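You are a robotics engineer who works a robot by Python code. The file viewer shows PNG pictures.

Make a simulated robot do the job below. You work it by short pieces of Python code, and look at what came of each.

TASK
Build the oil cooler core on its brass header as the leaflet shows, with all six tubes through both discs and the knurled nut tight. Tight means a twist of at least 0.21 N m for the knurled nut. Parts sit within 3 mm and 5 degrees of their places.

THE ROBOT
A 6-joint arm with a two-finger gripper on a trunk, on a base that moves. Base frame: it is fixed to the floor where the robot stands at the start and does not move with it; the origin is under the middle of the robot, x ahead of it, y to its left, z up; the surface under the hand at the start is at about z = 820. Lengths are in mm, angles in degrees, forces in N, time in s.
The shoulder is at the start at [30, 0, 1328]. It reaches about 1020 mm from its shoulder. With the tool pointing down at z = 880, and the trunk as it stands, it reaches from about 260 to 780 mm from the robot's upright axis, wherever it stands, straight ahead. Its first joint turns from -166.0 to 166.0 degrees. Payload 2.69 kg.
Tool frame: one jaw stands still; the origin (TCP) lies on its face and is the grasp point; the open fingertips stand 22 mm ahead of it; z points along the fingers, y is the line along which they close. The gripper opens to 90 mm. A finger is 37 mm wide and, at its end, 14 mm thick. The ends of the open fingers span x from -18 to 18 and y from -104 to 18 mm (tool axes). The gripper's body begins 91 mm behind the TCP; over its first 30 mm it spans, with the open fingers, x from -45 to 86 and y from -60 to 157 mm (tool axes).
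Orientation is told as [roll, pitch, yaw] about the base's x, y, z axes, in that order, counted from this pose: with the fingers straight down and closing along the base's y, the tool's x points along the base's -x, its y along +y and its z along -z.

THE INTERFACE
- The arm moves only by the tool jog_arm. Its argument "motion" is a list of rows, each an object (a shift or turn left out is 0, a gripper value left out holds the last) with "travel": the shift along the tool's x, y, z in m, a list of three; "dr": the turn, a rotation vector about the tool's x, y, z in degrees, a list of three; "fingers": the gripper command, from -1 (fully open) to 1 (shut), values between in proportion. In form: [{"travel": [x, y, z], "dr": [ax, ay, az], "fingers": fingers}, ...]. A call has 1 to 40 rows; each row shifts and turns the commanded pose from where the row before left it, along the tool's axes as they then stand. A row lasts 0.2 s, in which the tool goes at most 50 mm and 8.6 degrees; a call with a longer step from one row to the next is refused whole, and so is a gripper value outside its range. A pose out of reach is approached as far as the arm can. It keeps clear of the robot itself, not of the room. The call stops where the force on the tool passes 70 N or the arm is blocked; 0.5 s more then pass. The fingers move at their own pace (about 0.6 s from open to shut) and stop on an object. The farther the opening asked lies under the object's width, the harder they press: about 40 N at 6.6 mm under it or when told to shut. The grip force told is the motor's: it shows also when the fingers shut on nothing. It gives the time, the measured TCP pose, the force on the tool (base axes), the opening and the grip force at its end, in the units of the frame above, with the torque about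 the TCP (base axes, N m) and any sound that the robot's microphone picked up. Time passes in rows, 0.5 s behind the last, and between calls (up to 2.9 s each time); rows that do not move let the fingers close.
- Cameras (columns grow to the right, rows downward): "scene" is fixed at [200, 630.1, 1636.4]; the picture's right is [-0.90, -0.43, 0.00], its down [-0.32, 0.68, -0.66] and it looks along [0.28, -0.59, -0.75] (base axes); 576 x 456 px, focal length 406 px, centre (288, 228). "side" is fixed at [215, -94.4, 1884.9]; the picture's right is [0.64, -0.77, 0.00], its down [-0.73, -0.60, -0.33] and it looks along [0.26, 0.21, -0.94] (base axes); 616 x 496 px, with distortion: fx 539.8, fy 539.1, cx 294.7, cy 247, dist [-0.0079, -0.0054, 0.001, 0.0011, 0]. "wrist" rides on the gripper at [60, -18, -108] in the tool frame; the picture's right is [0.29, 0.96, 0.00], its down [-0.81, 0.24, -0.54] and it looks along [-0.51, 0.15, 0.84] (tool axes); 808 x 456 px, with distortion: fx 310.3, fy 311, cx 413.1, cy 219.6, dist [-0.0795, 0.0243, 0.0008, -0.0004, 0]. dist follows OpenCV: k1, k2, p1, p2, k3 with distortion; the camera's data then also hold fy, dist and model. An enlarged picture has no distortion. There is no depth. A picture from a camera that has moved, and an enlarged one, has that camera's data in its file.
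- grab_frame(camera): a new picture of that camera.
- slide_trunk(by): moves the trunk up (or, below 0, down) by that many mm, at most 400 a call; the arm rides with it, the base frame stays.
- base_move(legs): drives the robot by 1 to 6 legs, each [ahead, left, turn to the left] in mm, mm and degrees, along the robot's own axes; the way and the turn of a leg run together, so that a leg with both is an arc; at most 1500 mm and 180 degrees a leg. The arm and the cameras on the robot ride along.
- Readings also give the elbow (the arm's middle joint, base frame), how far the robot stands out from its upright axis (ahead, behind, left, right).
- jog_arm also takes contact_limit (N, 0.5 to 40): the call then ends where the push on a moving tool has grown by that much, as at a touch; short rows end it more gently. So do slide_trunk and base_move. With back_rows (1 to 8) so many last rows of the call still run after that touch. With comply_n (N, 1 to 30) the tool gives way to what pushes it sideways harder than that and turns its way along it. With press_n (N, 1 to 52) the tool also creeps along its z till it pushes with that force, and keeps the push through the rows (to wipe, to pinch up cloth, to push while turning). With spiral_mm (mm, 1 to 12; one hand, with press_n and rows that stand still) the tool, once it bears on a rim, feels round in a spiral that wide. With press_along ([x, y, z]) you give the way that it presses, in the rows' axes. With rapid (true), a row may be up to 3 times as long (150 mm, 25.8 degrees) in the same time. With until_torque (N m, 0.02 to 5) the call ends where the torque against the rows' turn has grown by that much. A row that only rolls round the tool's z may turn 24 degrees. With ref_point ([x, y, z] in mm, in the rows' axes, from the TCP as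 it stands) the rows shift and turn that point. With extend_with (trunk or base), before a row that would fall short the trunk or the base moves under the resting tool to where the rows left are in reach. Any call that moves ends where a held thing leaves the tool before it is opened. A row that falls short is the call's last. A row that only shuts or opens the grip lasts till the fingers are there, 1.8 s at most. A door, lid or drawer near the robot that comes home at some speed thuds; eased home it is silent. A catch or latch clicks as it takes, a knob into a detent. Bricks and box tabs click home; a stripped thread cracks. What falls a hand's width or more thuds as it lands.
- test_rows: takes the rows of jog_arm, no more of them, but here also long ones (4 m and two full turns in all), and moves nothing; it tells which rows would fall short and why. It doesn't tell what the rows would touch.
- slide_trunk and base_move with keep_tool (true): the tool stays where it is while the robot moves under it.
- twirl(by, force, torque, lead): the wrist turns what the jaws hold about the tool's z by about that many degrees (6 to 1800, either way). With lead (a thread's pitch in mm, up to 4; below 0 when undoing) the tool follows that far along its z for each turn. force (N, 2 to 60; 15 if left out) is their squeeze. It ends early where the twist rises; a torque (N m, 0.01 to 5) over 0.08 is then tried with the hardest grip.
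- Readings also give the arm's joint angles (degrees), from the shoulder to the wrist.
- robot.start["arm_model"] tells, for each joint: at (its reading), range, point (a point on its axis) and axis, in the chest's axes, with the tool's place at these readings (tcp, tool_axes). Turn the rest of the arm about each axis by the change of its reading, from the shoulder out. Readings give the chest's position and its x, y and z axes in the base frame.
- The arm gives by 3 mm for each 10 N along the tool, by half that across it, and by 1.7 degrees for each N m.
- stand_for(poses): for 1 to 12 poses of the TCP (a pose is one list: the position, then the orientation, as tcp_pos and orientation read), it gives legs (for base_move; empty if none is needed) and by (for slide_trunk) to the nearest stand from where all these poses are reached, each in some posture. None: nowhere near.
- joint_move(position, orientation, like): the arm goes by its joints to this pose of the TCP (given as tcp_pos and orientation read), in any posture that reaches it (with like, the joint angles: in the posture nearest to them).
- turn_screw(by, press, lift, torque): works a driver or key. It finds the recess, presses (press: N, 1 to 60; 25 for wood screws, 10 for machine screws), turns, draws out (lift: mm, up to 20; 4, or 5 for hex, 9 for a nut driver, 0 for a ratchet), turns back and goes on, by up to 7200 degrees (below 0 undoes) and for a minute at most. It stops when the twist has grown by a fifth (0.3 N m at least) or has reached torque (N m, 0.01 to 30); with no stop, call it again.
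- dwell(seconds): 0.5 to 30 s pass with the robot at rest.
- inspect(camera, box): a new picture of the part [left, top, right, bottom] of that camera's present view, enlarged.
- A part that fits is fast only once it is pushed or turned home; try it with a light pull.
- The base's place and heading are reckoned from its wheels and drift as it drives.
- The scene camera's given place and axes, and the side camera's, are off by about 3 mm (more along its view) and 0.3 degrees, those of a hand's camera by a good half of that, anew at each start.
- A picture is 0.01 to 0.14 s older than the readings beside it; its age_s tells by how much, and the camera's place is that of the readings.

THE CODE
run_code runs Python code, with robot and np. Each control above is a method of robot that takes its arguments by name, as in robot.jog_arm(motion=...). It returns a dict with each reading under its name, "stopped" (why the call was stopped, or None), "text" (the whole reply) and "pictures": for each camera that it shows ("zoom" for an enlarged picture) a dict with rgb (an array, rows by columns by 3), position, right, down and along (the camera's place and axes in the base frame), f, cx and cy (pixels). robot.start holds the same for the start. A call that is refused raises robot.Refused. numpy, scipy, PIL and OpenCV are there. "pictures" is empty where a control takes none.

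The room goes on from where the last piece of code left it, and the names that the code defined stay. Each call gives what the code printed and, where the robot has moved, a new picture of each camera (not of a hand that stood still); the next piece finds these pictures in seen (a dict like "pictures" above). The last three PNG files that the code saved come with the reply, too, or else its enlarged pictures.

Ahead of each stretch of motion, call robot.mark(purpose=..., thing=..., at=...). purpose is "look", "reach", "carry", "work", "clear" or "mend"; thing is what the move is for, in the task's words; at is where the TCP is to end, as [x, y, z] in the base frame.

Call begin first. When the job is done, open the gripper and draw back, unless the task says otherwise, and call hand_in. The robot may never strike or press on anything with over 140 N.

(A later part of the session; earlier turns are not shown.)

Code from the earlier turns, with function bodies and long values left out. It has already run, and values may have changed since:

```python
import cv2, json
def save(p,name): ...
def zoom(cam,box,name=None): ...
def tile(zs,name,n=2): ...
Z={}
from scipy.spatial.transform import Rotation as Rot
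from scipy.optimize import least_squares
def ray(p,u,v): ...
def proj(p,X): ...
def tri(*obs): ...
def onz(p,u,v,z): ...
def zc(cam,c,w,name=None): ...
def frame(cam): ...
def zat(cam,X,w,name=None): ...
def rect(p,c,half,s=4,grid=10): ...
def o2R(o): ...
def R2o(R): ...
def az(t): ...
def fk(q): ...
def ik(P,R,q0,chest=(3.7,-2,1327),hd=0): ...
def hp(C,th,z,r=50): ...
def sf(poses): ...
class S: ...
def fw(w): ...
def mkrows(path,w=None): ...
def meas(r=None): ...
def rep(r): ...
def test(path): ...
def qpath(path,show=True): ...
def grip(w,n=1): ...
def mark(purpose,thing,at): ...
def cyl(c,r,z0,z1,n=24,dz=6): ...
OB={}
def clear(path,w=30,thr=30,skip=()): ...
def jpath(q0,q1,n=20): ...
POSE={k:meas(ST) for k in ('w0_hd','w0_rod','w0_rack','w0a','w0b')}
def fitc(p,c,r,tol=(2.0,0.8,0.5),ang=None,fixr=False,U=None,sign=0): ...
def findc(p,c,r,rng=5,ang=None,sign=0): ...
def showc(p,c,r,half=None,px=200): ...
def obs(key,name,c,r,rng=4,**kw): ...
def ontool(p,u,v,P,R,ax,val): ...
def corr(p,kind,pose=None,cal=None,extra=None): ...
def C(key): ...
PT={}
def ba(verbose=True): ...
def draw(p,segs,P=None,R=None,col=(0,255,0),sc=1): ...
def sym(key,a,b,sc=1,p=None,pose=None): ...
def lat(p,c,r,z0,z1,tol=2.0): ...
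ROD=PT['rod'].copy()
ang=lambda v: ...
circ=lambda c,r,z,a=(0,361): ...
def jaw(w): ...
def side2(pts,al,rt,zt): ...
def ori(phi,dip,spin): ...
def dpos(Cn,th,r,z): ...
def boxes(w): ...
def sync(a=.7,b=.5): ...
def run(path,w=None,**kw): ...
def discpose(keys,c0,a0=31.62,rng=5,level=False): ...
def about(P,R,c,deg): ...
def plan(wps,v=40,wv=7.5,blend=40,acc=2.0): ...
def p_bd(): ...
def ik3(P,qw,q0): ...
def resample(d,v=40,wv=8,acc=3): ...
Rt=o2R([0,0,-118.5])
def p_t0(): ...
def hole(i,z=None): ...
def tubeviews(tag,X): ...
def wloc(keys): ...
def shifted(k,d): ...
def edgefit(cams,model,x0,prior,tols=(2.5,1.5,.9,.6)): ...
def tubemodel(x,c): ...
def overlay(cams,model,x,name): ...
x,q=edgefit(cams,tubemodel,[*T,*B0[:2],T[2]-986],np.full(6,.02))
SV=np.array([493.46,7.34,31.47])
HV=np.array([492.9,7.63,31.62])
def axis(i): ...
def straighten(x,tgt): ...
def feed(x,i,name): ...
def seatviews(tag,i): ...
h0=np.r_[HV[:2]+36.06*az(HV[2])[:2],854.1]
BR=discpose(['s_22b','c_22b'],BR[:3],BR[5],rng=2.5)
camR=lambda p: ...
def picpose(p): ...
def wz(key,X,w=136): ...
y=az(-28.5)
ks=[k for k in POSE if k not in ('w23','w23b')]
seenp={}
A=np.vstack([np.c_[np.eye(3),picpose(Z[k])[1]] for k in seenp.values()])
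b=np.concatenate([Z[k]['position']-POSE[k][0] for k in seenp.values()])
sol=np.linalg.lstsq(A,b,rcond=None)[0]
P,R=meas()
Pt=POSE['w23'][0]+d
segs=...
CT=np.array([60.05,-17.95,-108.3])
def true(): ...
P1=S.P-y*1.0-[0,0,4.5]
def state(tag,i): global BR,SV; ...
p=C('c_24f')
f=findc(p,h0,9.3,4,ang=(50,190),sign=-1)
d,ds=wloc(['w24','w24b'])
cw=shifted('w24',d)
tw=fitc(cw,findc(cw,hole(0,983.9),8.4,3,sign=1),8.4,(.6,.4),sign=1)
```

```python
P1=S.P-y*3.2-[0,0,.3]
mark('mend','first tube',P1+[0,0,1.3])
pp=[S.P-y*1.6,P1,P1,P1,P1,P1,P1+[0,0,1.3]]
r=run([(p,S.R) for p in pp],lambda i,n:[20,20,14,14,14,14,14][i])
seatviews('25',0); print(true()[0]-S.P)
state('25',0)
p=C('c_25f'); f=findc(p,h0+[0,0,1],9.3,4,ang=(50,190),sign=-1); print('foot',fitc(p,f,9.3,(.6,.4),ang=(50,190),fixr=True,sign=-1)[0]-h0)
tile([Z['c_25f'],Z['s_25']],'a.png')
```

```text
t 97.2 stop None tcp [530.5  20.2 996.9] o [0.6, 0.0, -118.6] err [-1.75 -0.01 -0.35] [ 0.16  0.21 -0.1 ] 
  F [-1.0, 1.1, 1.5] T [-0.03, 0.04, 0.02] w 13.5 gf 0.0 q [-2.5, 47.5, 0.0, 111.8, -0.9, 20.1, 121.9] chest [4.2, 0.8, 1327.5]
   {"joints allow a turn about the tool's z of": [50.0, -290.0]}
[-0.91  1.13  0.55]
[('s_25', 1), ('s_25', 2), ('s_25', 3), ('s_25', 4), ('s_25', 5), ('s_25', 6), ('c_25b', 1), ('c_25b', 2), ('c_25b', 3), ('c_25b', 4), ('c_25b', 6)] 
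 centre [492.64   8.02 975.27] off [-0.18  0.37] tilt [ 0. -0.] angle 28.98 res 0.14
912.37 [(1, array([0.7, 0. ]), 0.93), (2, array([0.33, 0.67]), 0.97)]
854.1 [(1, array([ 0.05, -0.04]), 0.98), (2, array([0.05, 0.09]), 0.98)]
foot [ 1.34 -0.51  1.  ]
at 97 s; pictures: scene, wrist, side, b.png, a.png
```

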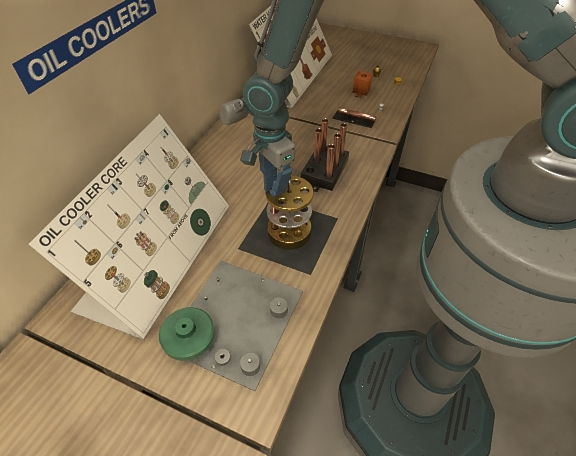

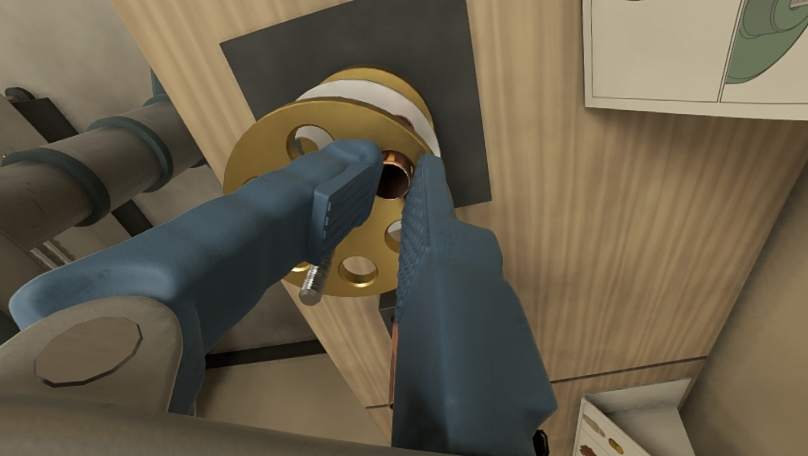

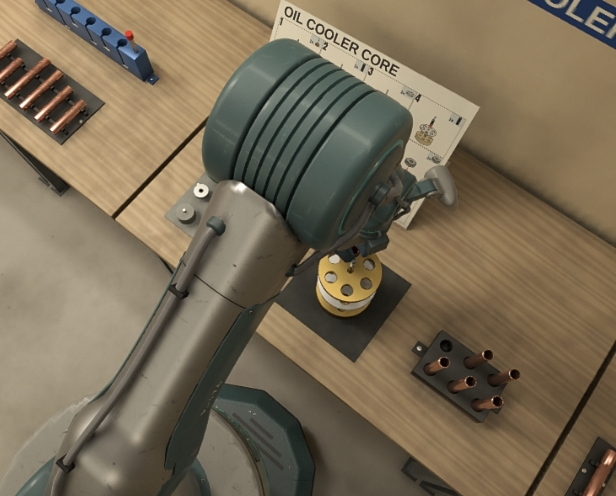

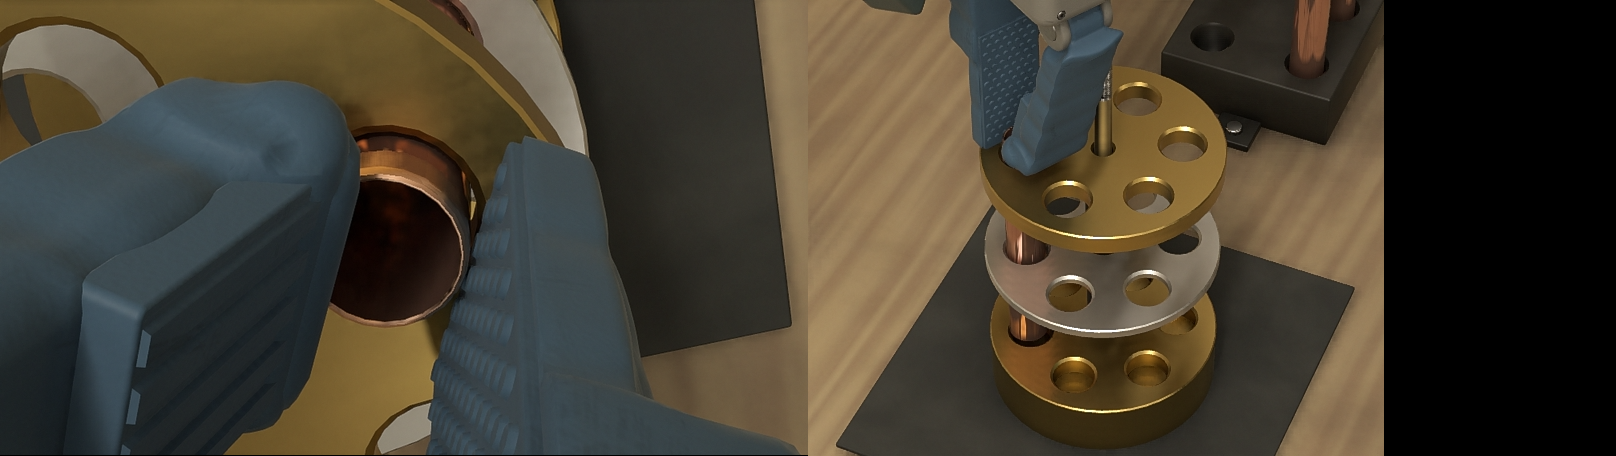

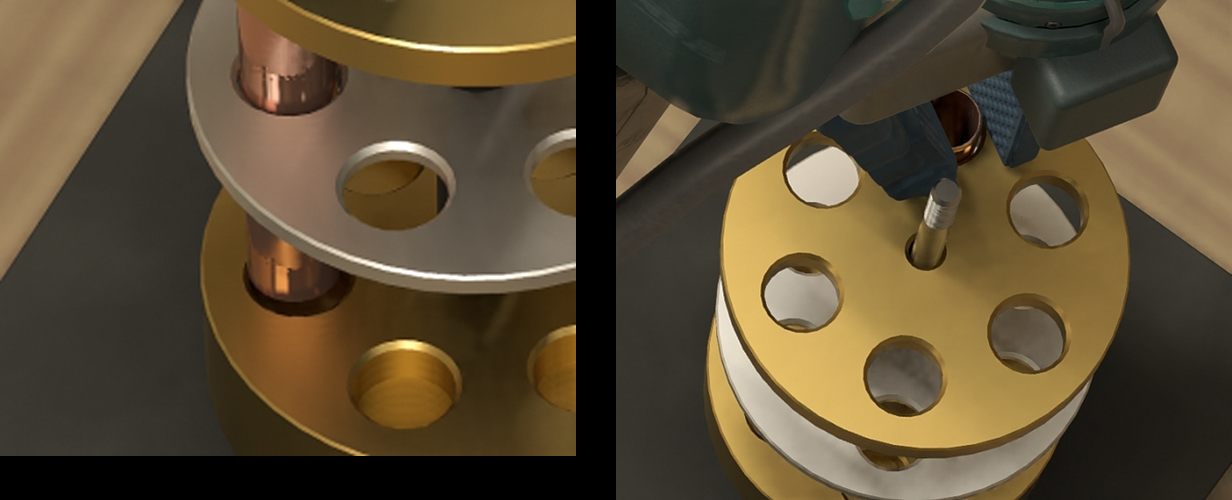

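```python
for k in POSE: POSE[k]=picpose(Z[k])
for k in ('w19a','w19','w20t','w21'):
    P,R=POSE[k]; U=R[:,:2].T; c=fitc(C(k),P+R@[-.4,-10.3,4.5],8.42,(2,1,.6,.4),sign=1,U=U); print(k,P,R2o(R),(c[0]-P)@R,c[1:])
P,R=POSE['w20t']; d20=np.array([.86,.5,0]); Tt=(x[:3]-P-d20)@R; Bt=(np.r_[x[3:5],x[2]-x[5]]-P-d20)@R; print('in hand',Tt,Bt)
P,R=POSE['w21']; d21=np.array([.7,-.4,0]); print('predicted top',P+d21+R@Tt-h0,'foot',P+d21+R@Bt-h0)
T1=P+d21+R@Tt; B1=P+d21+R@Bt; xx=np.r_[T1,B1[:2],T1[2]-B1[2]]
c=C('c_21'); c2=dict(c); c2['rgb']=cv2.resize(c['rgb'],None,fx=4,fy=4,interpolation=cv2.INTER_CUBIC)[480:1580,650:1100]; c2['f']=c['f']*4; c2['cx']=(c['cx']+.5)*4-.5-650; c2['cy']=(c['cy']+.5)*4-.5-480
overlay([c2,shifted('w21',d21)],tubemodel,xx,'a.png')
```

```text
w19a [ 533.82 -215.51  961.99] [   0.03    0.21 -118.54] [  1.1  -11.17   4.5 ] (np.float64(8.502615985641611), 0.9888888888888889)
w19 [ 534.23 -215.7   963.82] [   0.01    0.27 -118.45] [ 0.57 -9.82  4.5 ] (np.float64(8.471208366161209), 1.0)
w20t [ 531.86   22.03 1121.67] [   0.08    0.14 -118.51] [ 0.57 -9.81  4.5 ] (np.float64(8.47665367931146), 1.0)
w21 [530.71  20.31 999.79] [   1.11    0.27 -118.49] [ 0.6  -9.85  4.5 ] (np.float64(8.459623957185816), 1.0)
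in hand [ 0.56 -9.86  4.56] [  0.34 -11.97 134.29]
predicted top [ -0.5   -1.46 140.95] foot [ 0.02 -1.31 11.19]
at 97 s; pictures: a.png
```

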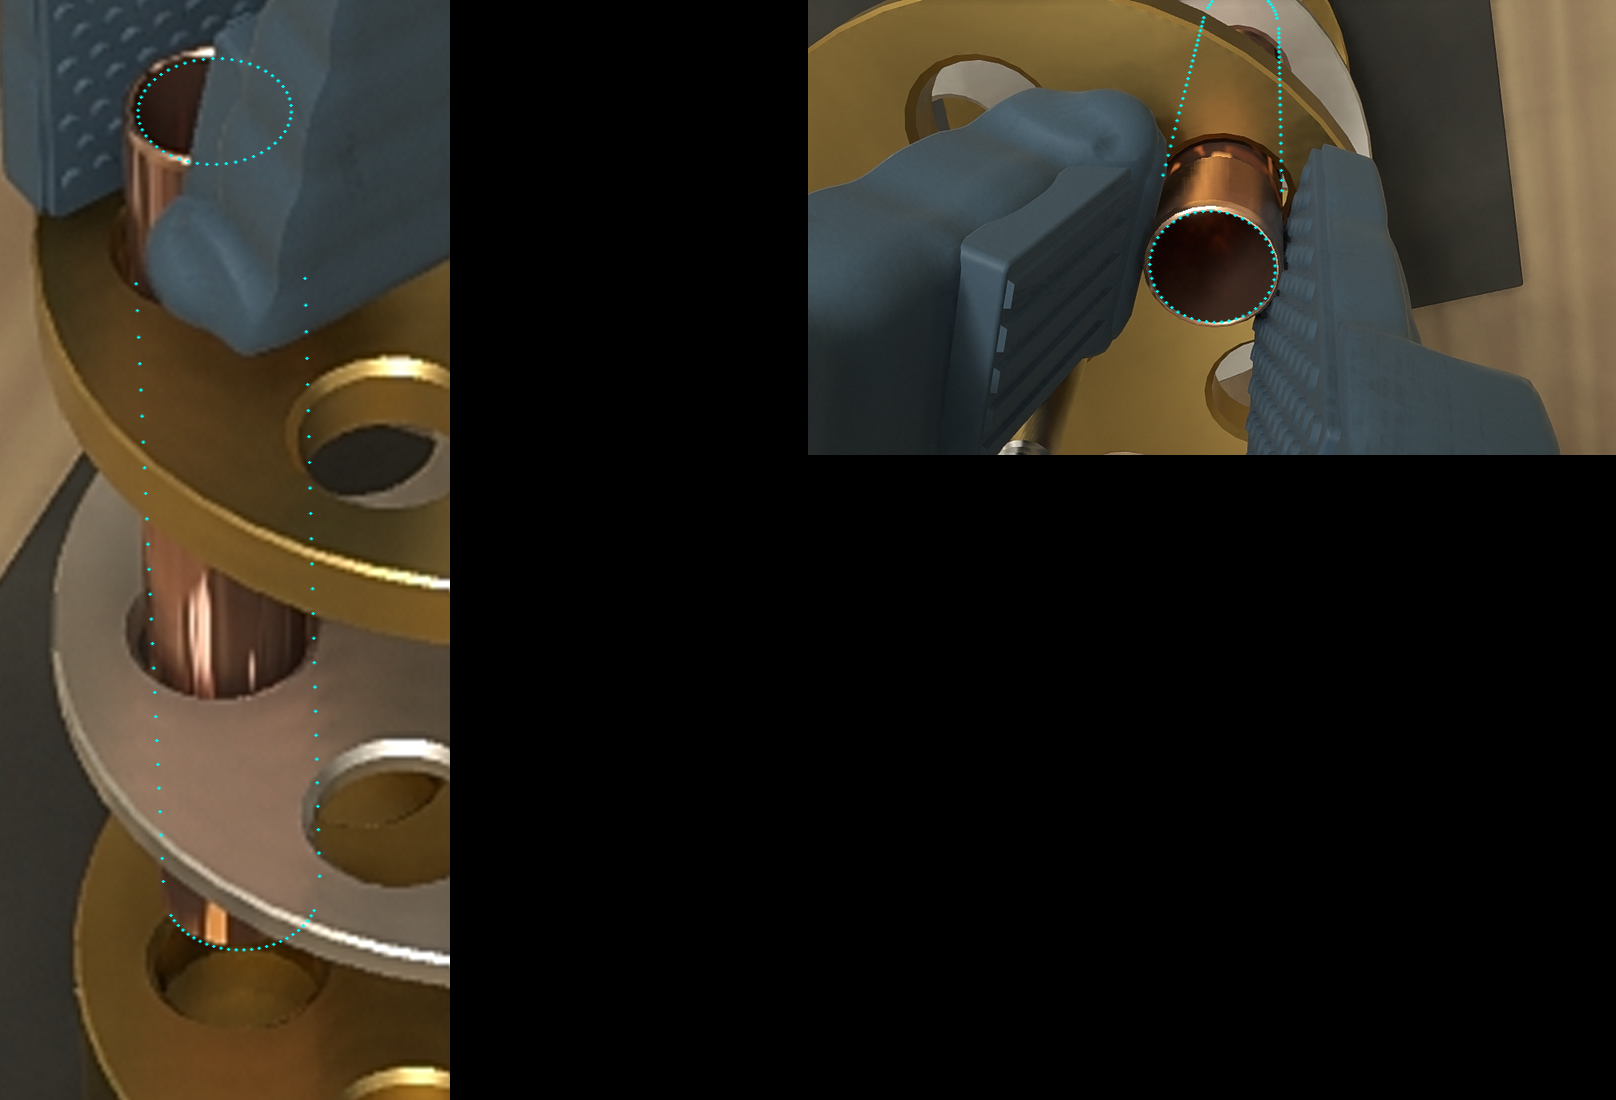

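```python
def gpos(t,Rr_): return np.r_[PT[t][:2],963.3]+Rr_[:,1]*10.7+np.array([.5,1.0,0])
G=gpos('t3',Rt)
path=plan([(S.P+[0,0,72],Rt),([505,-90,1062],Rt),(G+Rt[:,1]*4+[0,0,50],Rt),(G+Rt[:,1]*3+[0,0,12],Rt),(G,Rt)],blend=[14,50,25,6,0],acc=3)
OB['tubes']=np.vstack([cyl(PT['t%d'%i],9.5,860,959,8) for i in (1,2,4,5)])
clear(path[:3],14,20); clear(path[3:],31,20)
mark('reach','second tube',G)
r=run(path,lambda i,n:13.5 if i<2 else 31)
def intool(k,z=None):
    P,R=POSE[k]; p=C(k); X=P+R@[0,-10.5,4.5]
    if z is not None: X[2]=z
    c=fitc(p,findc(p,X,8.45,4,sign=1),8.45,(.6,.4),sign=1); print(k,'hand',P,R2o(R),'top in tool',(c[0]-P)@R,round(c[1],2),round(c[2],2)); return (c[0]-P)@R
wz('w26',PT['t3'],200); L=intool('w26',959.1)
state('26',0); tile([Z['w26'],Z['c_26m']],'a.png')
```

```text
clearance {('rod', 'mf'): (7.3, 0), ('rod', 'mf1'): (7.4, 1), ('rod', 'mf2'): (4.9, 0), ('spB', 'mf'): (16.2, 0), ('bdA', 'ff'): (6.3, 0), ('bdA', 'mf'): (7.7, 0)}
clearance {('rod', 'mf'): (13.8, 1), ('tubes', 'ff'): (18.6, 9)}
t 100.8 stop None tcp [ 476.5 -215.4  962.6] o [0.0, -0.1, -118.7] err [-4.2  -0.11 -0.7 ] [-0.09  0.05 -0.2 ] 
  F [0.4, -1.6, 0.0] T [-0.04, 0.03, -0.02] w 30.9 gf 0.0 q [25.7, 51.7, 0.0, 110.8, -0.2, 17.4, 93.0] chest [4.7, -2.3, 1327.7]
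   {"joints allow a turn about the tool's z of": [80.0, -260.0]}
w26 hand [ 478.32 -215.08  963.84] [  -0.12    0.02 -118.52] top in tool [  1.04 -10.44   4.76] 8.47 0.98
[('s_26', 0), ('s_26', 1), ('s_26', 2), ('s_26', 3), ('s_26', 4), ('s_26', 5), ('s_26', 6), ('c_26b', 0), ('c_26b', 1), ('c_26b', 2), ('c_26b', 3), ('c_26b', 4), ('c_26b', 5), ('c_26b', 6)] 
 centre [492.6    8.09 975.32] off [-0.22  0.45] tilt [-0. -0.] angle 28.97 res 0.05
912.37 [(1, array([0.69, 0.03]), 0.94), (2, array([0.37, 0.68]), 0.92)]
854.1 [(1, array([ 0.08, -0.07]), 0.96), (2, array([0.09, 0.02]), 0.96)]
at 101 s; pictures: scene, wrist, side, a.png
```

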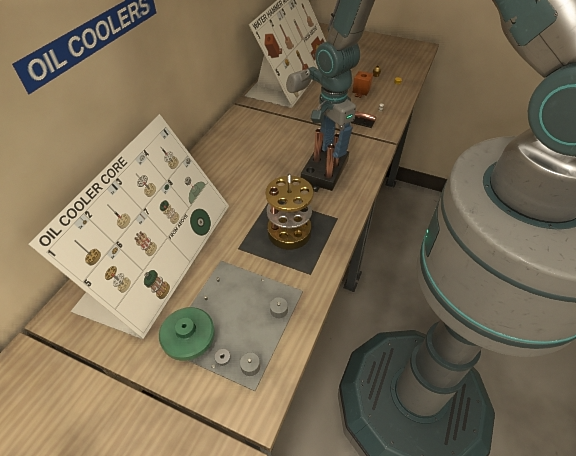

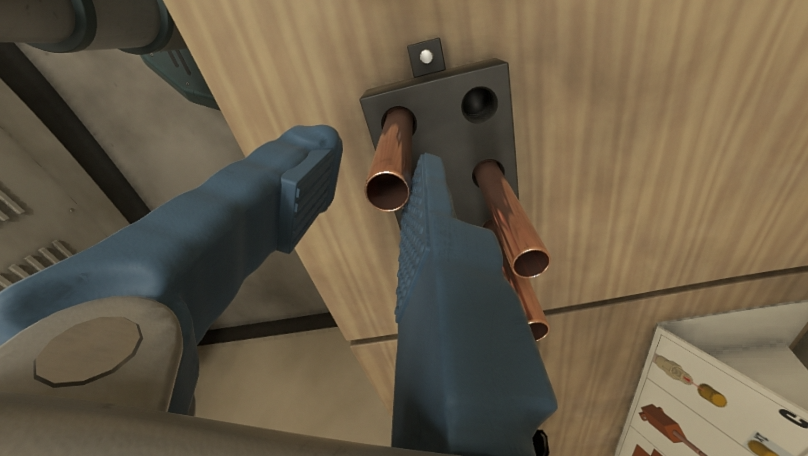

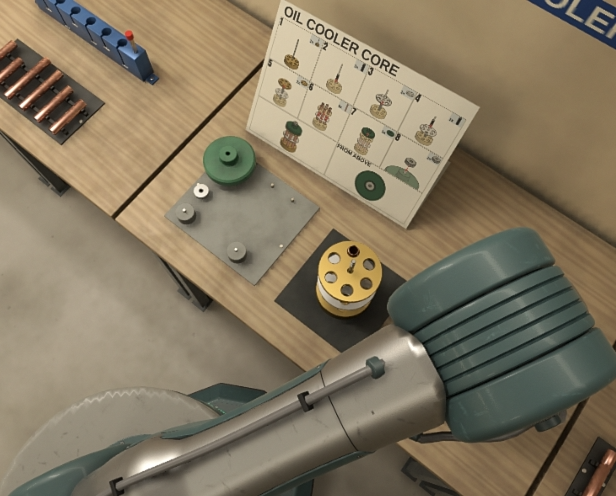

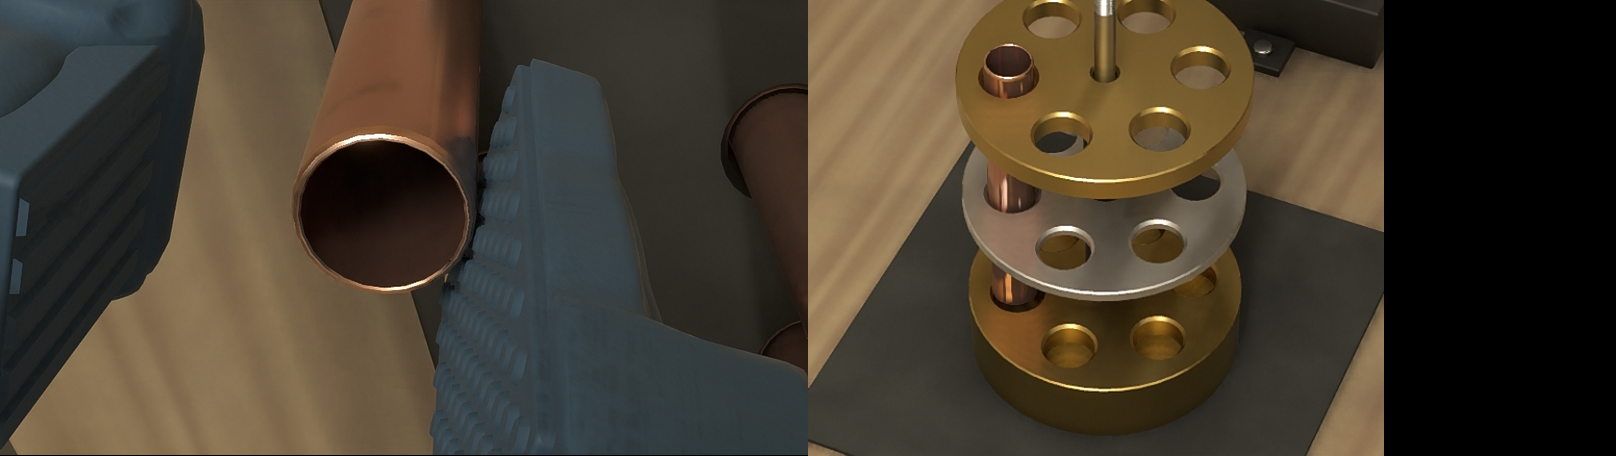

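```python
def silver(tag):
    global SV
    p=C('c_'+tag+'m'); o=[]
    for j in range(6):
        X=np.r_[SV[:2],912.37]+36.06*az(SV[2]+60*j)
        try: c=fitc(p,findc(p,X,11.4,3),11.4,(.6,.4),fixr=True)
        except Exception: continue
        if c[2]>.75: o.append((j,c[0]))
    if len(o)>=2:
        s=least_squares(lambda v:np.concatenate([v[:2]+36.06*az(v[2]+60*j)[:2]-c[:2] for j,c in o]),SV); SV=s.x
    print('silver',[j for j,_ in o],SV,'off',SV-HV)
silver('26')
def carry(i,Rr_,name,via=()):
    H=hole(i,1115)+Rr_[:,1]*11.9-Rr_[:,0]*.7
    w=[(S.P+[0,0,110],None)]+[(np.r_[v[:2],1126]+Rr_[:,1]*11,Rr_) for v in (via or [[hole(i)[0],-90]])]+[(H+[0,0,11],Rr_),(H,Rr_)]
    path=plan(w,blend=[55]+[35]*(len(w)-3)+[7,0],acc=3)
    ft=np.array([p+r@[0,-11,135] for p,r in path]); print('foot r,z',[(round(np.linalg.norm((f-ROD)[:2])),round(f[2])) for f in ft])
    mark('carry',name,H); return run(path)
import warnings; warnings.filterwarnings('ignore')
def tubefit(tag,i,side=True):
    X=hole(i); P,R=true()
    wz('w'+tag,X,136); wz('w'+tag+'t',P+R@[0,-10,35],230); wz('w'+tag+'d',BR[:3],230); Z['c_'+tag]=zat('scene',X+[0,0,55],100); Z['s_'+tag]=zat('side',X+[0,0,30],96)
    d,ds=wloc(['w'+tag,'w'+tag+'t','w'+tag+'d']); cw=shifted('w'+tag+'t',d); cb=shifted('w'+tag,d); cs=C('c_'+tag); cs['top']=False
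    T=fitc(cw,findc(cw,P+d+R@[0,-10,4.6],8.45,3,sign=1),8.45,(.6,.4),sign=1)[0]
    best=None
    for dx in (-2,0,2):
        B0=T+R@[dx,-2,129.75]
        x,q=edgefit([cb,cw,cs],tubemodel,[*T,*B0[:2],129.75],np.array([.02,.02,.3,.02,.02,5]))
        if best is None or q>best[1]: best=(x,q)
    x,q=best; overlay([cb,cw,cs,C('s_'+tag)],tubemodel,x,'a.png')
    S.Tt=(x[:3]-P-d)@R; S.Bt=(np.r_[x[3:5],x[2]-x[5]]-P-d)@R
    print('d',d,len(ds),'hand-cmd',P+d-S.P,R2o(R),'fit',round(q,2),'\n in hand',S.Tt,S.Bt,'top off',x[:2]-X[:2],'foot off',x[3:5]-X[:2],'foot z',round(x[2]-x[5],1)); return x
grip(8,2)
r=carry(3,Rt,'second tube')
x=tubefit('27',3)
```

```text
silver [0, 1, 2] [493.44   7.38  30.33] off [ 0.54 -0.25 -1.29]
t 101.8 stop None tcp [ 476.6 -215.2  962.7] o [0.0, -0.1, -118.7] err [-4.1   0.09 -0.6 ] [-0.09  0.05 -0.2 ] 
  F [-0.1, -1.2, -0.1] T [-0.04, -0.04, 0.01] w 18.1 gf 40.2 q [25.6, 51.6, 0.0, 110.9, -0.2, 17.2, 93.1] chest [4.9, -2.3, 1327.6]
   {'mean force': [0.33, -0.63, 0.08], "joints allow a turn about the tool's z of": [80.0, -260.0]}
foot r,z [(219, 835), (219, 855), (219, 888), (209, 926), (182, 954), (147, 970), (112, 985), (76, 991), (48, 991), (36, 987), (36, 980)]
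t 105.2 stop None tcp [ 468.8  -16.2 1112.6] o [-0.1, -0.1, -118.6] err [-2.37 -0.53 -2.4 ] [-0.04  0.14 -0.1 ] 
  F [0.3, 0.5, -0.3] T [0.0, -0.03, -0.02] w 18.1 gf 40.5 q [2.0, 28.3, 0.0, 124.0, -0.1, 27.6, 116.6] chest [4.1, -0.0, 1328.6]
   {"joints allow a turn about the tool's z of": [50.0, -290.0]}
d [1.07 0.22 0.  ] 10 hand-cmd [-0.52 -0.19  0.42] [  -0.13   -0.15 -118.48] fit 0.79 
 in hand [ 0.11 -9.78  5.01] [  0.12 -11.01 134.77] top off [ 1.05 -1.73] foot off [-0.45 -1.3 ] foot z 980.7
at 105 s; pictures: scene, wrist, side, a.png
```

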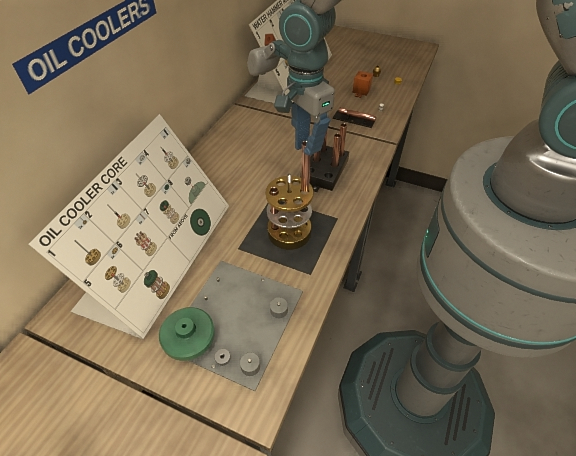

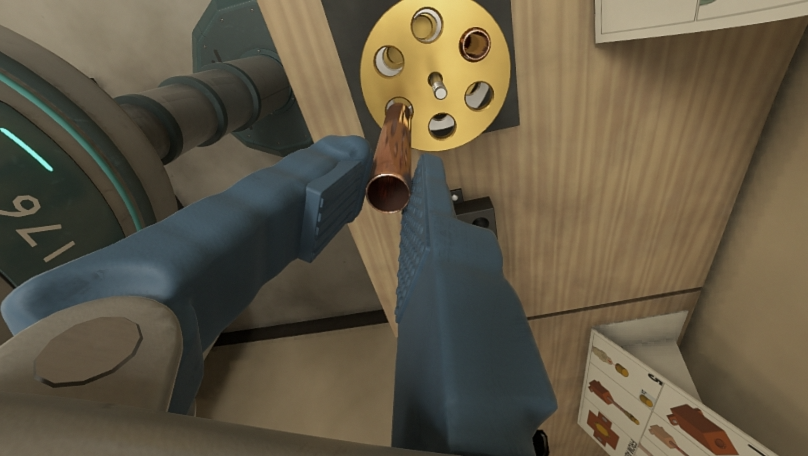

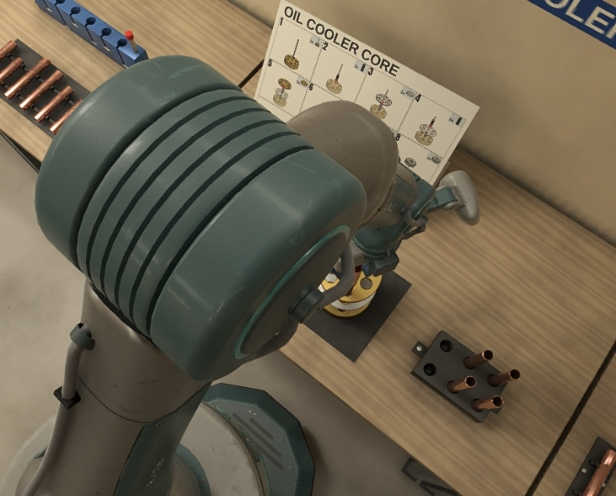

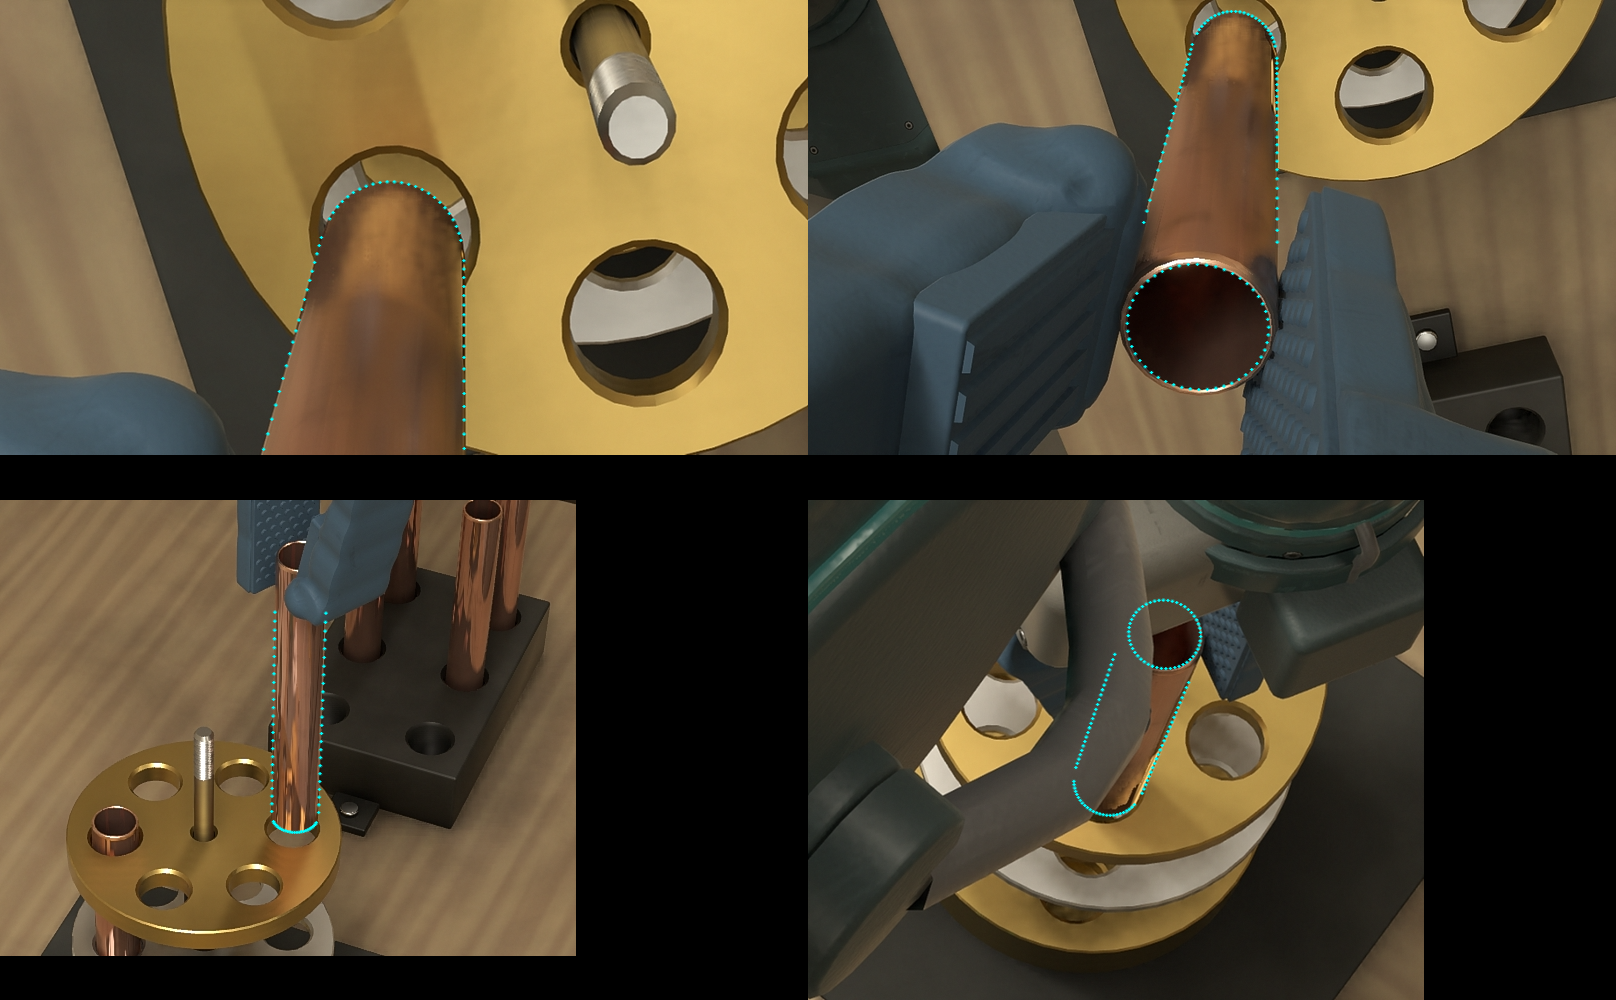

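```python
def shole(i): return SV[:2]+36.06*az(SV[2]+60*i)[:2]
def hhole(i): return HV[:2]+36.06*az(HV[2]+60*i)[:2]
def feed(x,i,name,end=None,zt=996.8):
    P,R=true(); T=x[:3]; B=np.array([x[3],x[4],x[2]-x[5]]); a=(T-B)/np.linalg.norm(T-B)
    yv=R[:,1]; xv=R[:,0]
    lean=xv*(a@xv-xv[2])+yv*(-yv[2]+0.25*(a@yv))*1.0   # pad nearly upright; tube upright across it
    lean=np.r_[xv[:2]*(a[:2]@xv[:2])+yv[:2]*(-R[:2,2]@yv[:2]+0.25*(a@yv)),1]
    M=Rot.from_rotvec(np.cross(lean/np.linalg.norm(lean),[0,0,1])).as_matrix(); R1=M@S.R
    at=lambda xy,z: np.r_[xy,z]+M@(S.P-B)
    dT=M@(T-B); e=(hhole(i) if end is None else end)+yv[:2]*.5-dT[:2]
    ze=zt-S.Bt[2]
    W=[at(hole(i)[:2],977),at(hole(i)[:2],969),at(shole(i),917),at(shole(i),908),at(e,ze)]
    path=[(W[0],R1),(W[1],R1)]+[(W[1]+(W[2]-W[1])*u,R1) for u in np.linspace(0,1,6)[1:]]+[(W[3],R1)]+[(W[3]+(W[4]-W[3])*u,R1) for u in np.linspace(0,1,6)[1:]]
    mark('carry',name,W[-1]); return run(path,contact_limit=7)
def where(tag,i):
    P,R=true(); wz('w'+tag,P+R@[0,-10,15],240); wz('w'+tag+'b',BR[:3],330); state(tag,i); silver(tag)
    d,ds=wloc(['w'+tag,'w'+tag+'b']); 
    if not np.isfinite(d).all() or np.linalg.norm(d-[.8,-.2,0])>.8: print('d doubtful',d); d=np.array([.8,-.2,0])
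    h=np.r_[hhole(i),0]; intool('w'+tag)
    print('d',d,'hand-cmd',P+d-S.P,'\n top',P+d+R@S.Tt-h,'foot',P+d+R@S.Bt-h,'brass',hole(i)[:2]-h[:2],'silver',shole(i)-h[:2])
    tile([Z['w'+tag+'b'],Z['c_'+tag+'m']],'b.png')
r=feed(x,3,'second tube')
where('28',3)
```

```text
t 110.4 stop None tcp [470.9 -16.2 995.9] o [0.3, -0.2, -118.5] err [-0.79 -0.12 -0.51] [-0.32  0.13 -0.  ] 
  F [-2.2, -2.2, 0.1] T [-0.08, 0.07, 0.01] w 18.1 gf 39.7 q [1.8, 44.3, 0.0, 122.2, -1.3, 13.1, 117.9] chest [4.1, -0.4, 1328.6]
   {"joints allow a turn about the tool's z of": [50.0, -290.0]}
[('s_28', 3), ('c_28b', 0), ('c_28b', 1), ('c_28b', 2), ('c_28b', 3), ('c_28b', 5), ('c_28b', 6)] 
 centre [493.52   7.96 975.1 ] off [0.7  0.32] tilt [0. 0.] angle 33.26 res 0.19
912.37 [(1, array([-1.04,  0.02]), 0.92), (2, array([-0.4 , -0.98]), 0.94)]
854.1 [(1, array([ 0.07, -0.06]), 0.96), (2, array([0.07, 0.04]), 0.99)]
silver [0, 1, 2, 3] [493.48   7.43  32.12] off [ 0.58 -0.2   0.5 ]
w28 hand [471.25 -16.02 997.04] [   0.27   -0.14 -118.49] top in tool [ 0.42 -9.83  4.5 ] 8.45 1.0
d [ 1.33 -0.61  0.  ] hand-cmd [ 0.89 -0.56  0.63] 
 top [  1.86  -0.62 991.98] foot [  1.16  -0.61 862.22] brass [ 1.17 -0.54] silver [ 0.75 -0.47]
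at 110 s; pictures: scene, wrist, side, b.png
```

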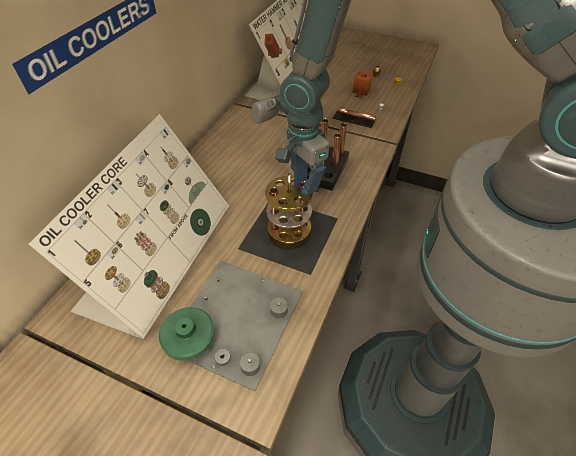

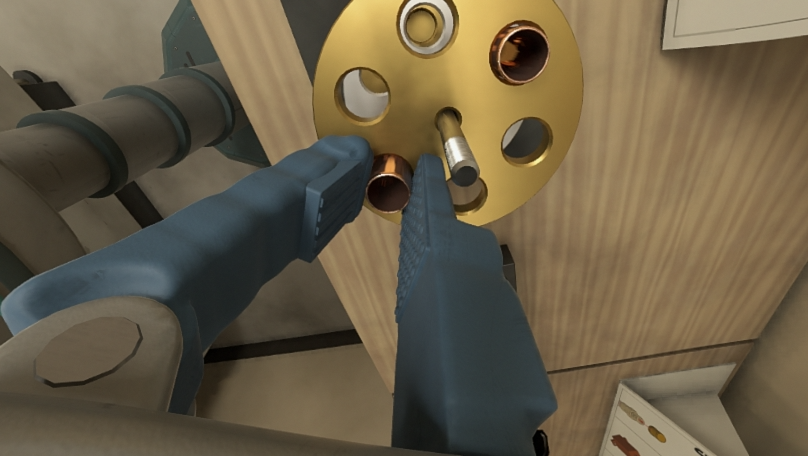

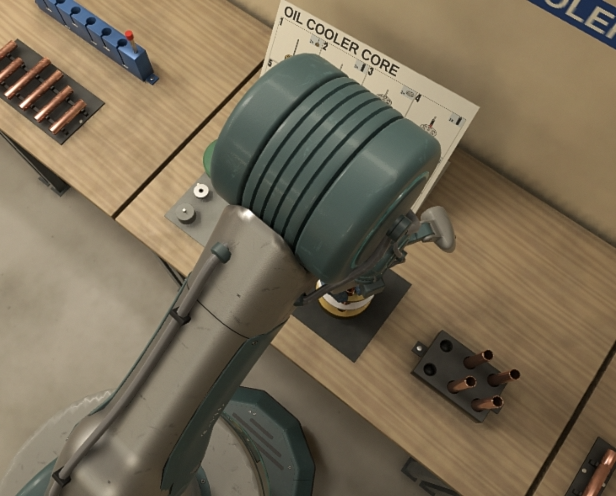

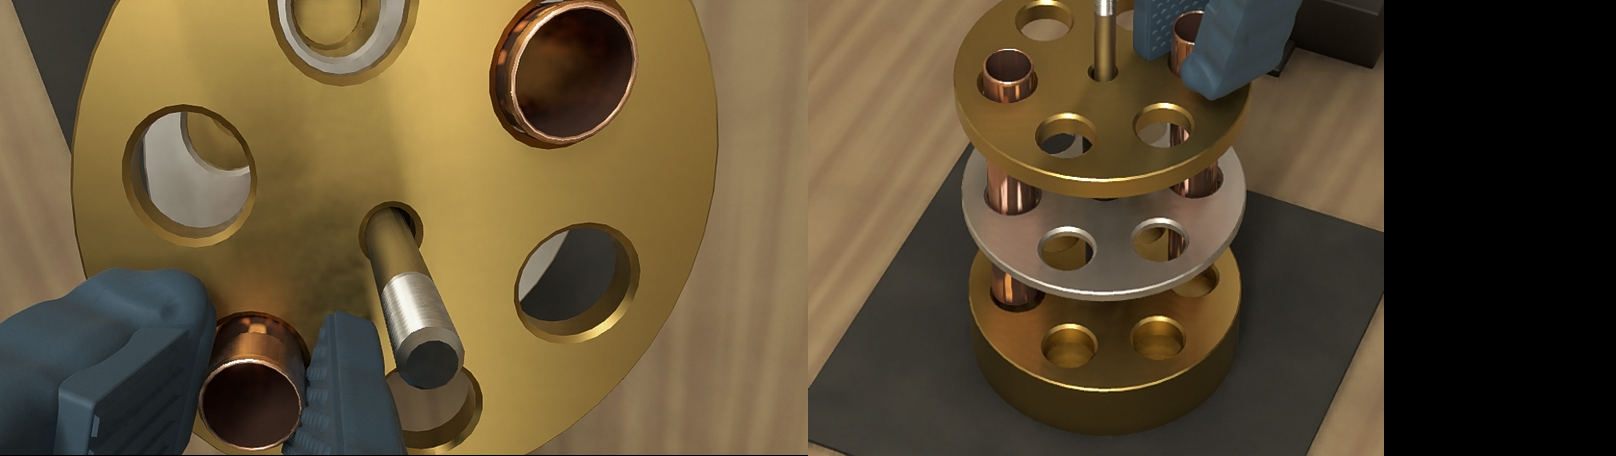

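```python
def foot0(tag):
    Z['c_f'+tag]=zat('scene',hole(0,870),45); p=C('c_f'+tag); f=findc(p,h0,9.3,4,ang=(50,190),sign=-1); f=fitc(p,f,9.3,(.6,.4),ang=(50,190),fixr=True,sign=-1)[0]-h0
    print('foot',f,'rho,s',f@az(31.6),f@az(121.6))
    Z['c_t'+tag]=zat('scene',hole(0,980),45); p=C('c_t'+tag); t=fitc(p,findc(p,hole(0,983.9),8.4,4,sign=1),8.4,(.6,.4),sign=1); print('top',t[0]-h0,t[1:],'brass',hole(0)-h0,'silver',shole(0)-h0[:2])
    wz('w_t'+tag,hole(0),136); tile([Z['c_f'+tag],Z['w_t'+tag]],'a.png')
foot0('28')
```

```text
foot [ 1.63 -1.17  0.  ] rho,s 0.7785097952592127 -1.849372572771613
top [ -0.98   1.75 129.8 ] (np.float64(8.488720207682233), 1.0) brass [  0.06   1.21 121.  ] silver [0.42 0.06]
at 110 s; pictures: a.png
```

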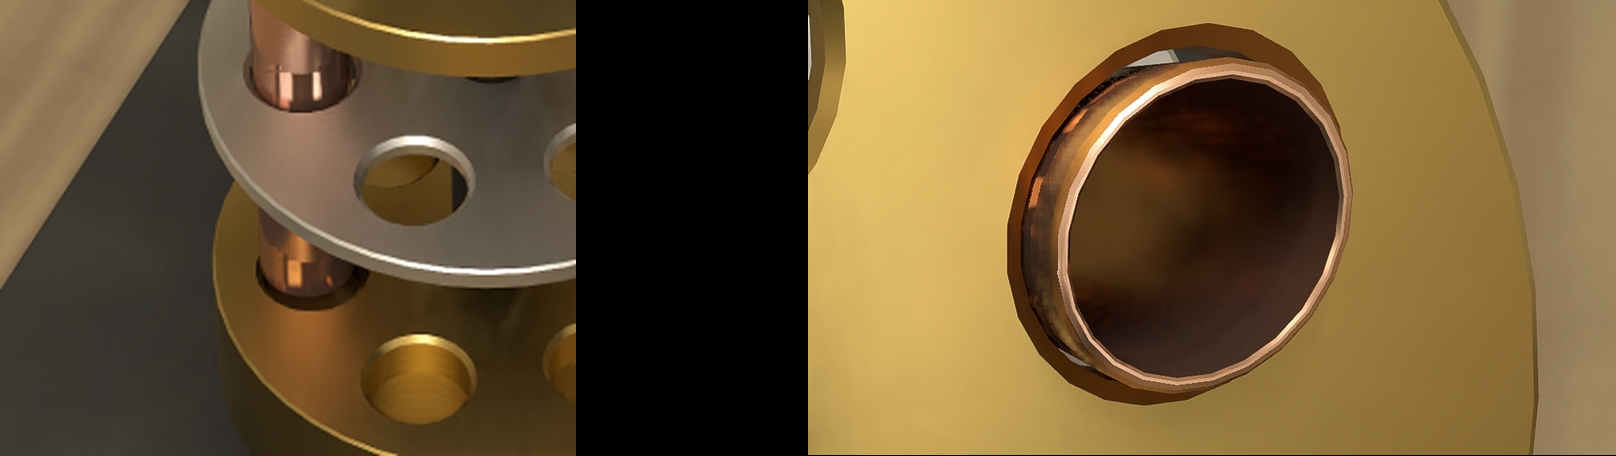

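```python
def swing(i,db,dsv):
    """shift the held tube by db at the brass disc and dsv at the silver disc"""
    c=np.r_[hhole(i),970.3]; a=np.r_[(np.array(db)-np.array(dsv))[:2],60.4]; a/=np.linalg.norm(a)
    M=Rot.from_rotvec(np.cross([0,0,1],a)).as_matrix(); return c+np.r_[db[:2],0]+M@(S.P-c),M@S.R
Pk,Rk=S.P.copy(),S.R.copy()
es,er=az(301.6),az(211.6)
P1,R1=swing(3,-1.0*es+.9*er,2.3*es+.9*er)
mark('mend','first tube',P1)
r=run(plan([(P1,R1)],v=.8,wv=.8,acc=0))
where('29',3); foot0('29')
```

```text
t 111.5 stop None tcp [469.2 -12.6 995.8] o [2.7, -1.2, -118.3] err [-0.44  1.87 -1.07] [0.32 0.14 0.22] 
  F [-0.4, -0.3, -1.2] T [0.05, 0.08, 0.0] w 18.1 gf 39.9 q [0.5, 43.8, 0.0, 123.9, -12.9, 10.5, 130.5] chest [4.4, 0.2, 1328.6]
   {"joints allow a turn about the tool's z of": [40.0, -300.0]}
[('c_29b', 0), ('c_29b', 1), ('c_29b', 2), ('c_29b', 5), ('c_29b', 6)] 
 centre [492.57   8.96 976.06] off [-0.25  1.32] tilt [-0. -0.] angle 32.1 res 0.11
912.37 [(1, array([-0.6 , -0.08]), 0.94), (2, array([-0.31, -0.68]), 0.97)]
854.1 [(1, array([ 0.08, -0.06]), 0.96), (2, array([0.07, 0.05]), 0.98)]
silver [0, 1, 2, 3] [493.45   7.39  33.15] off [ 0.55 -0.24  1.53]
w29 hand [469.68 -13.65 996.57] [   2.7    -1.13 -118.33] top in tool [ 0.38 -9.79  4.53] 8.51 0.98
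d [ 0.43 -0.76  0.  ] hand-cmd [ 0.46  0.07 -0.29] 
 top [ -0.47   1.39 991.1 ] foot [  2.62  -3.18 861.46] brass [-0.17  1.08] silver [ 1.06 -1.05]
foot [-0.53  1.27  0.  ] rho,s 0.21136726483070478 1.360029941432547
top [ -1.78   5.77 129.8 ] (np.float64(8.412783325333988), 0.3888888888888889) brass [ -0.48   1.58 121.96] silver [0.03 0.58]
at 112 s; pictures: scene, wrist, side, b.png, a.png
```

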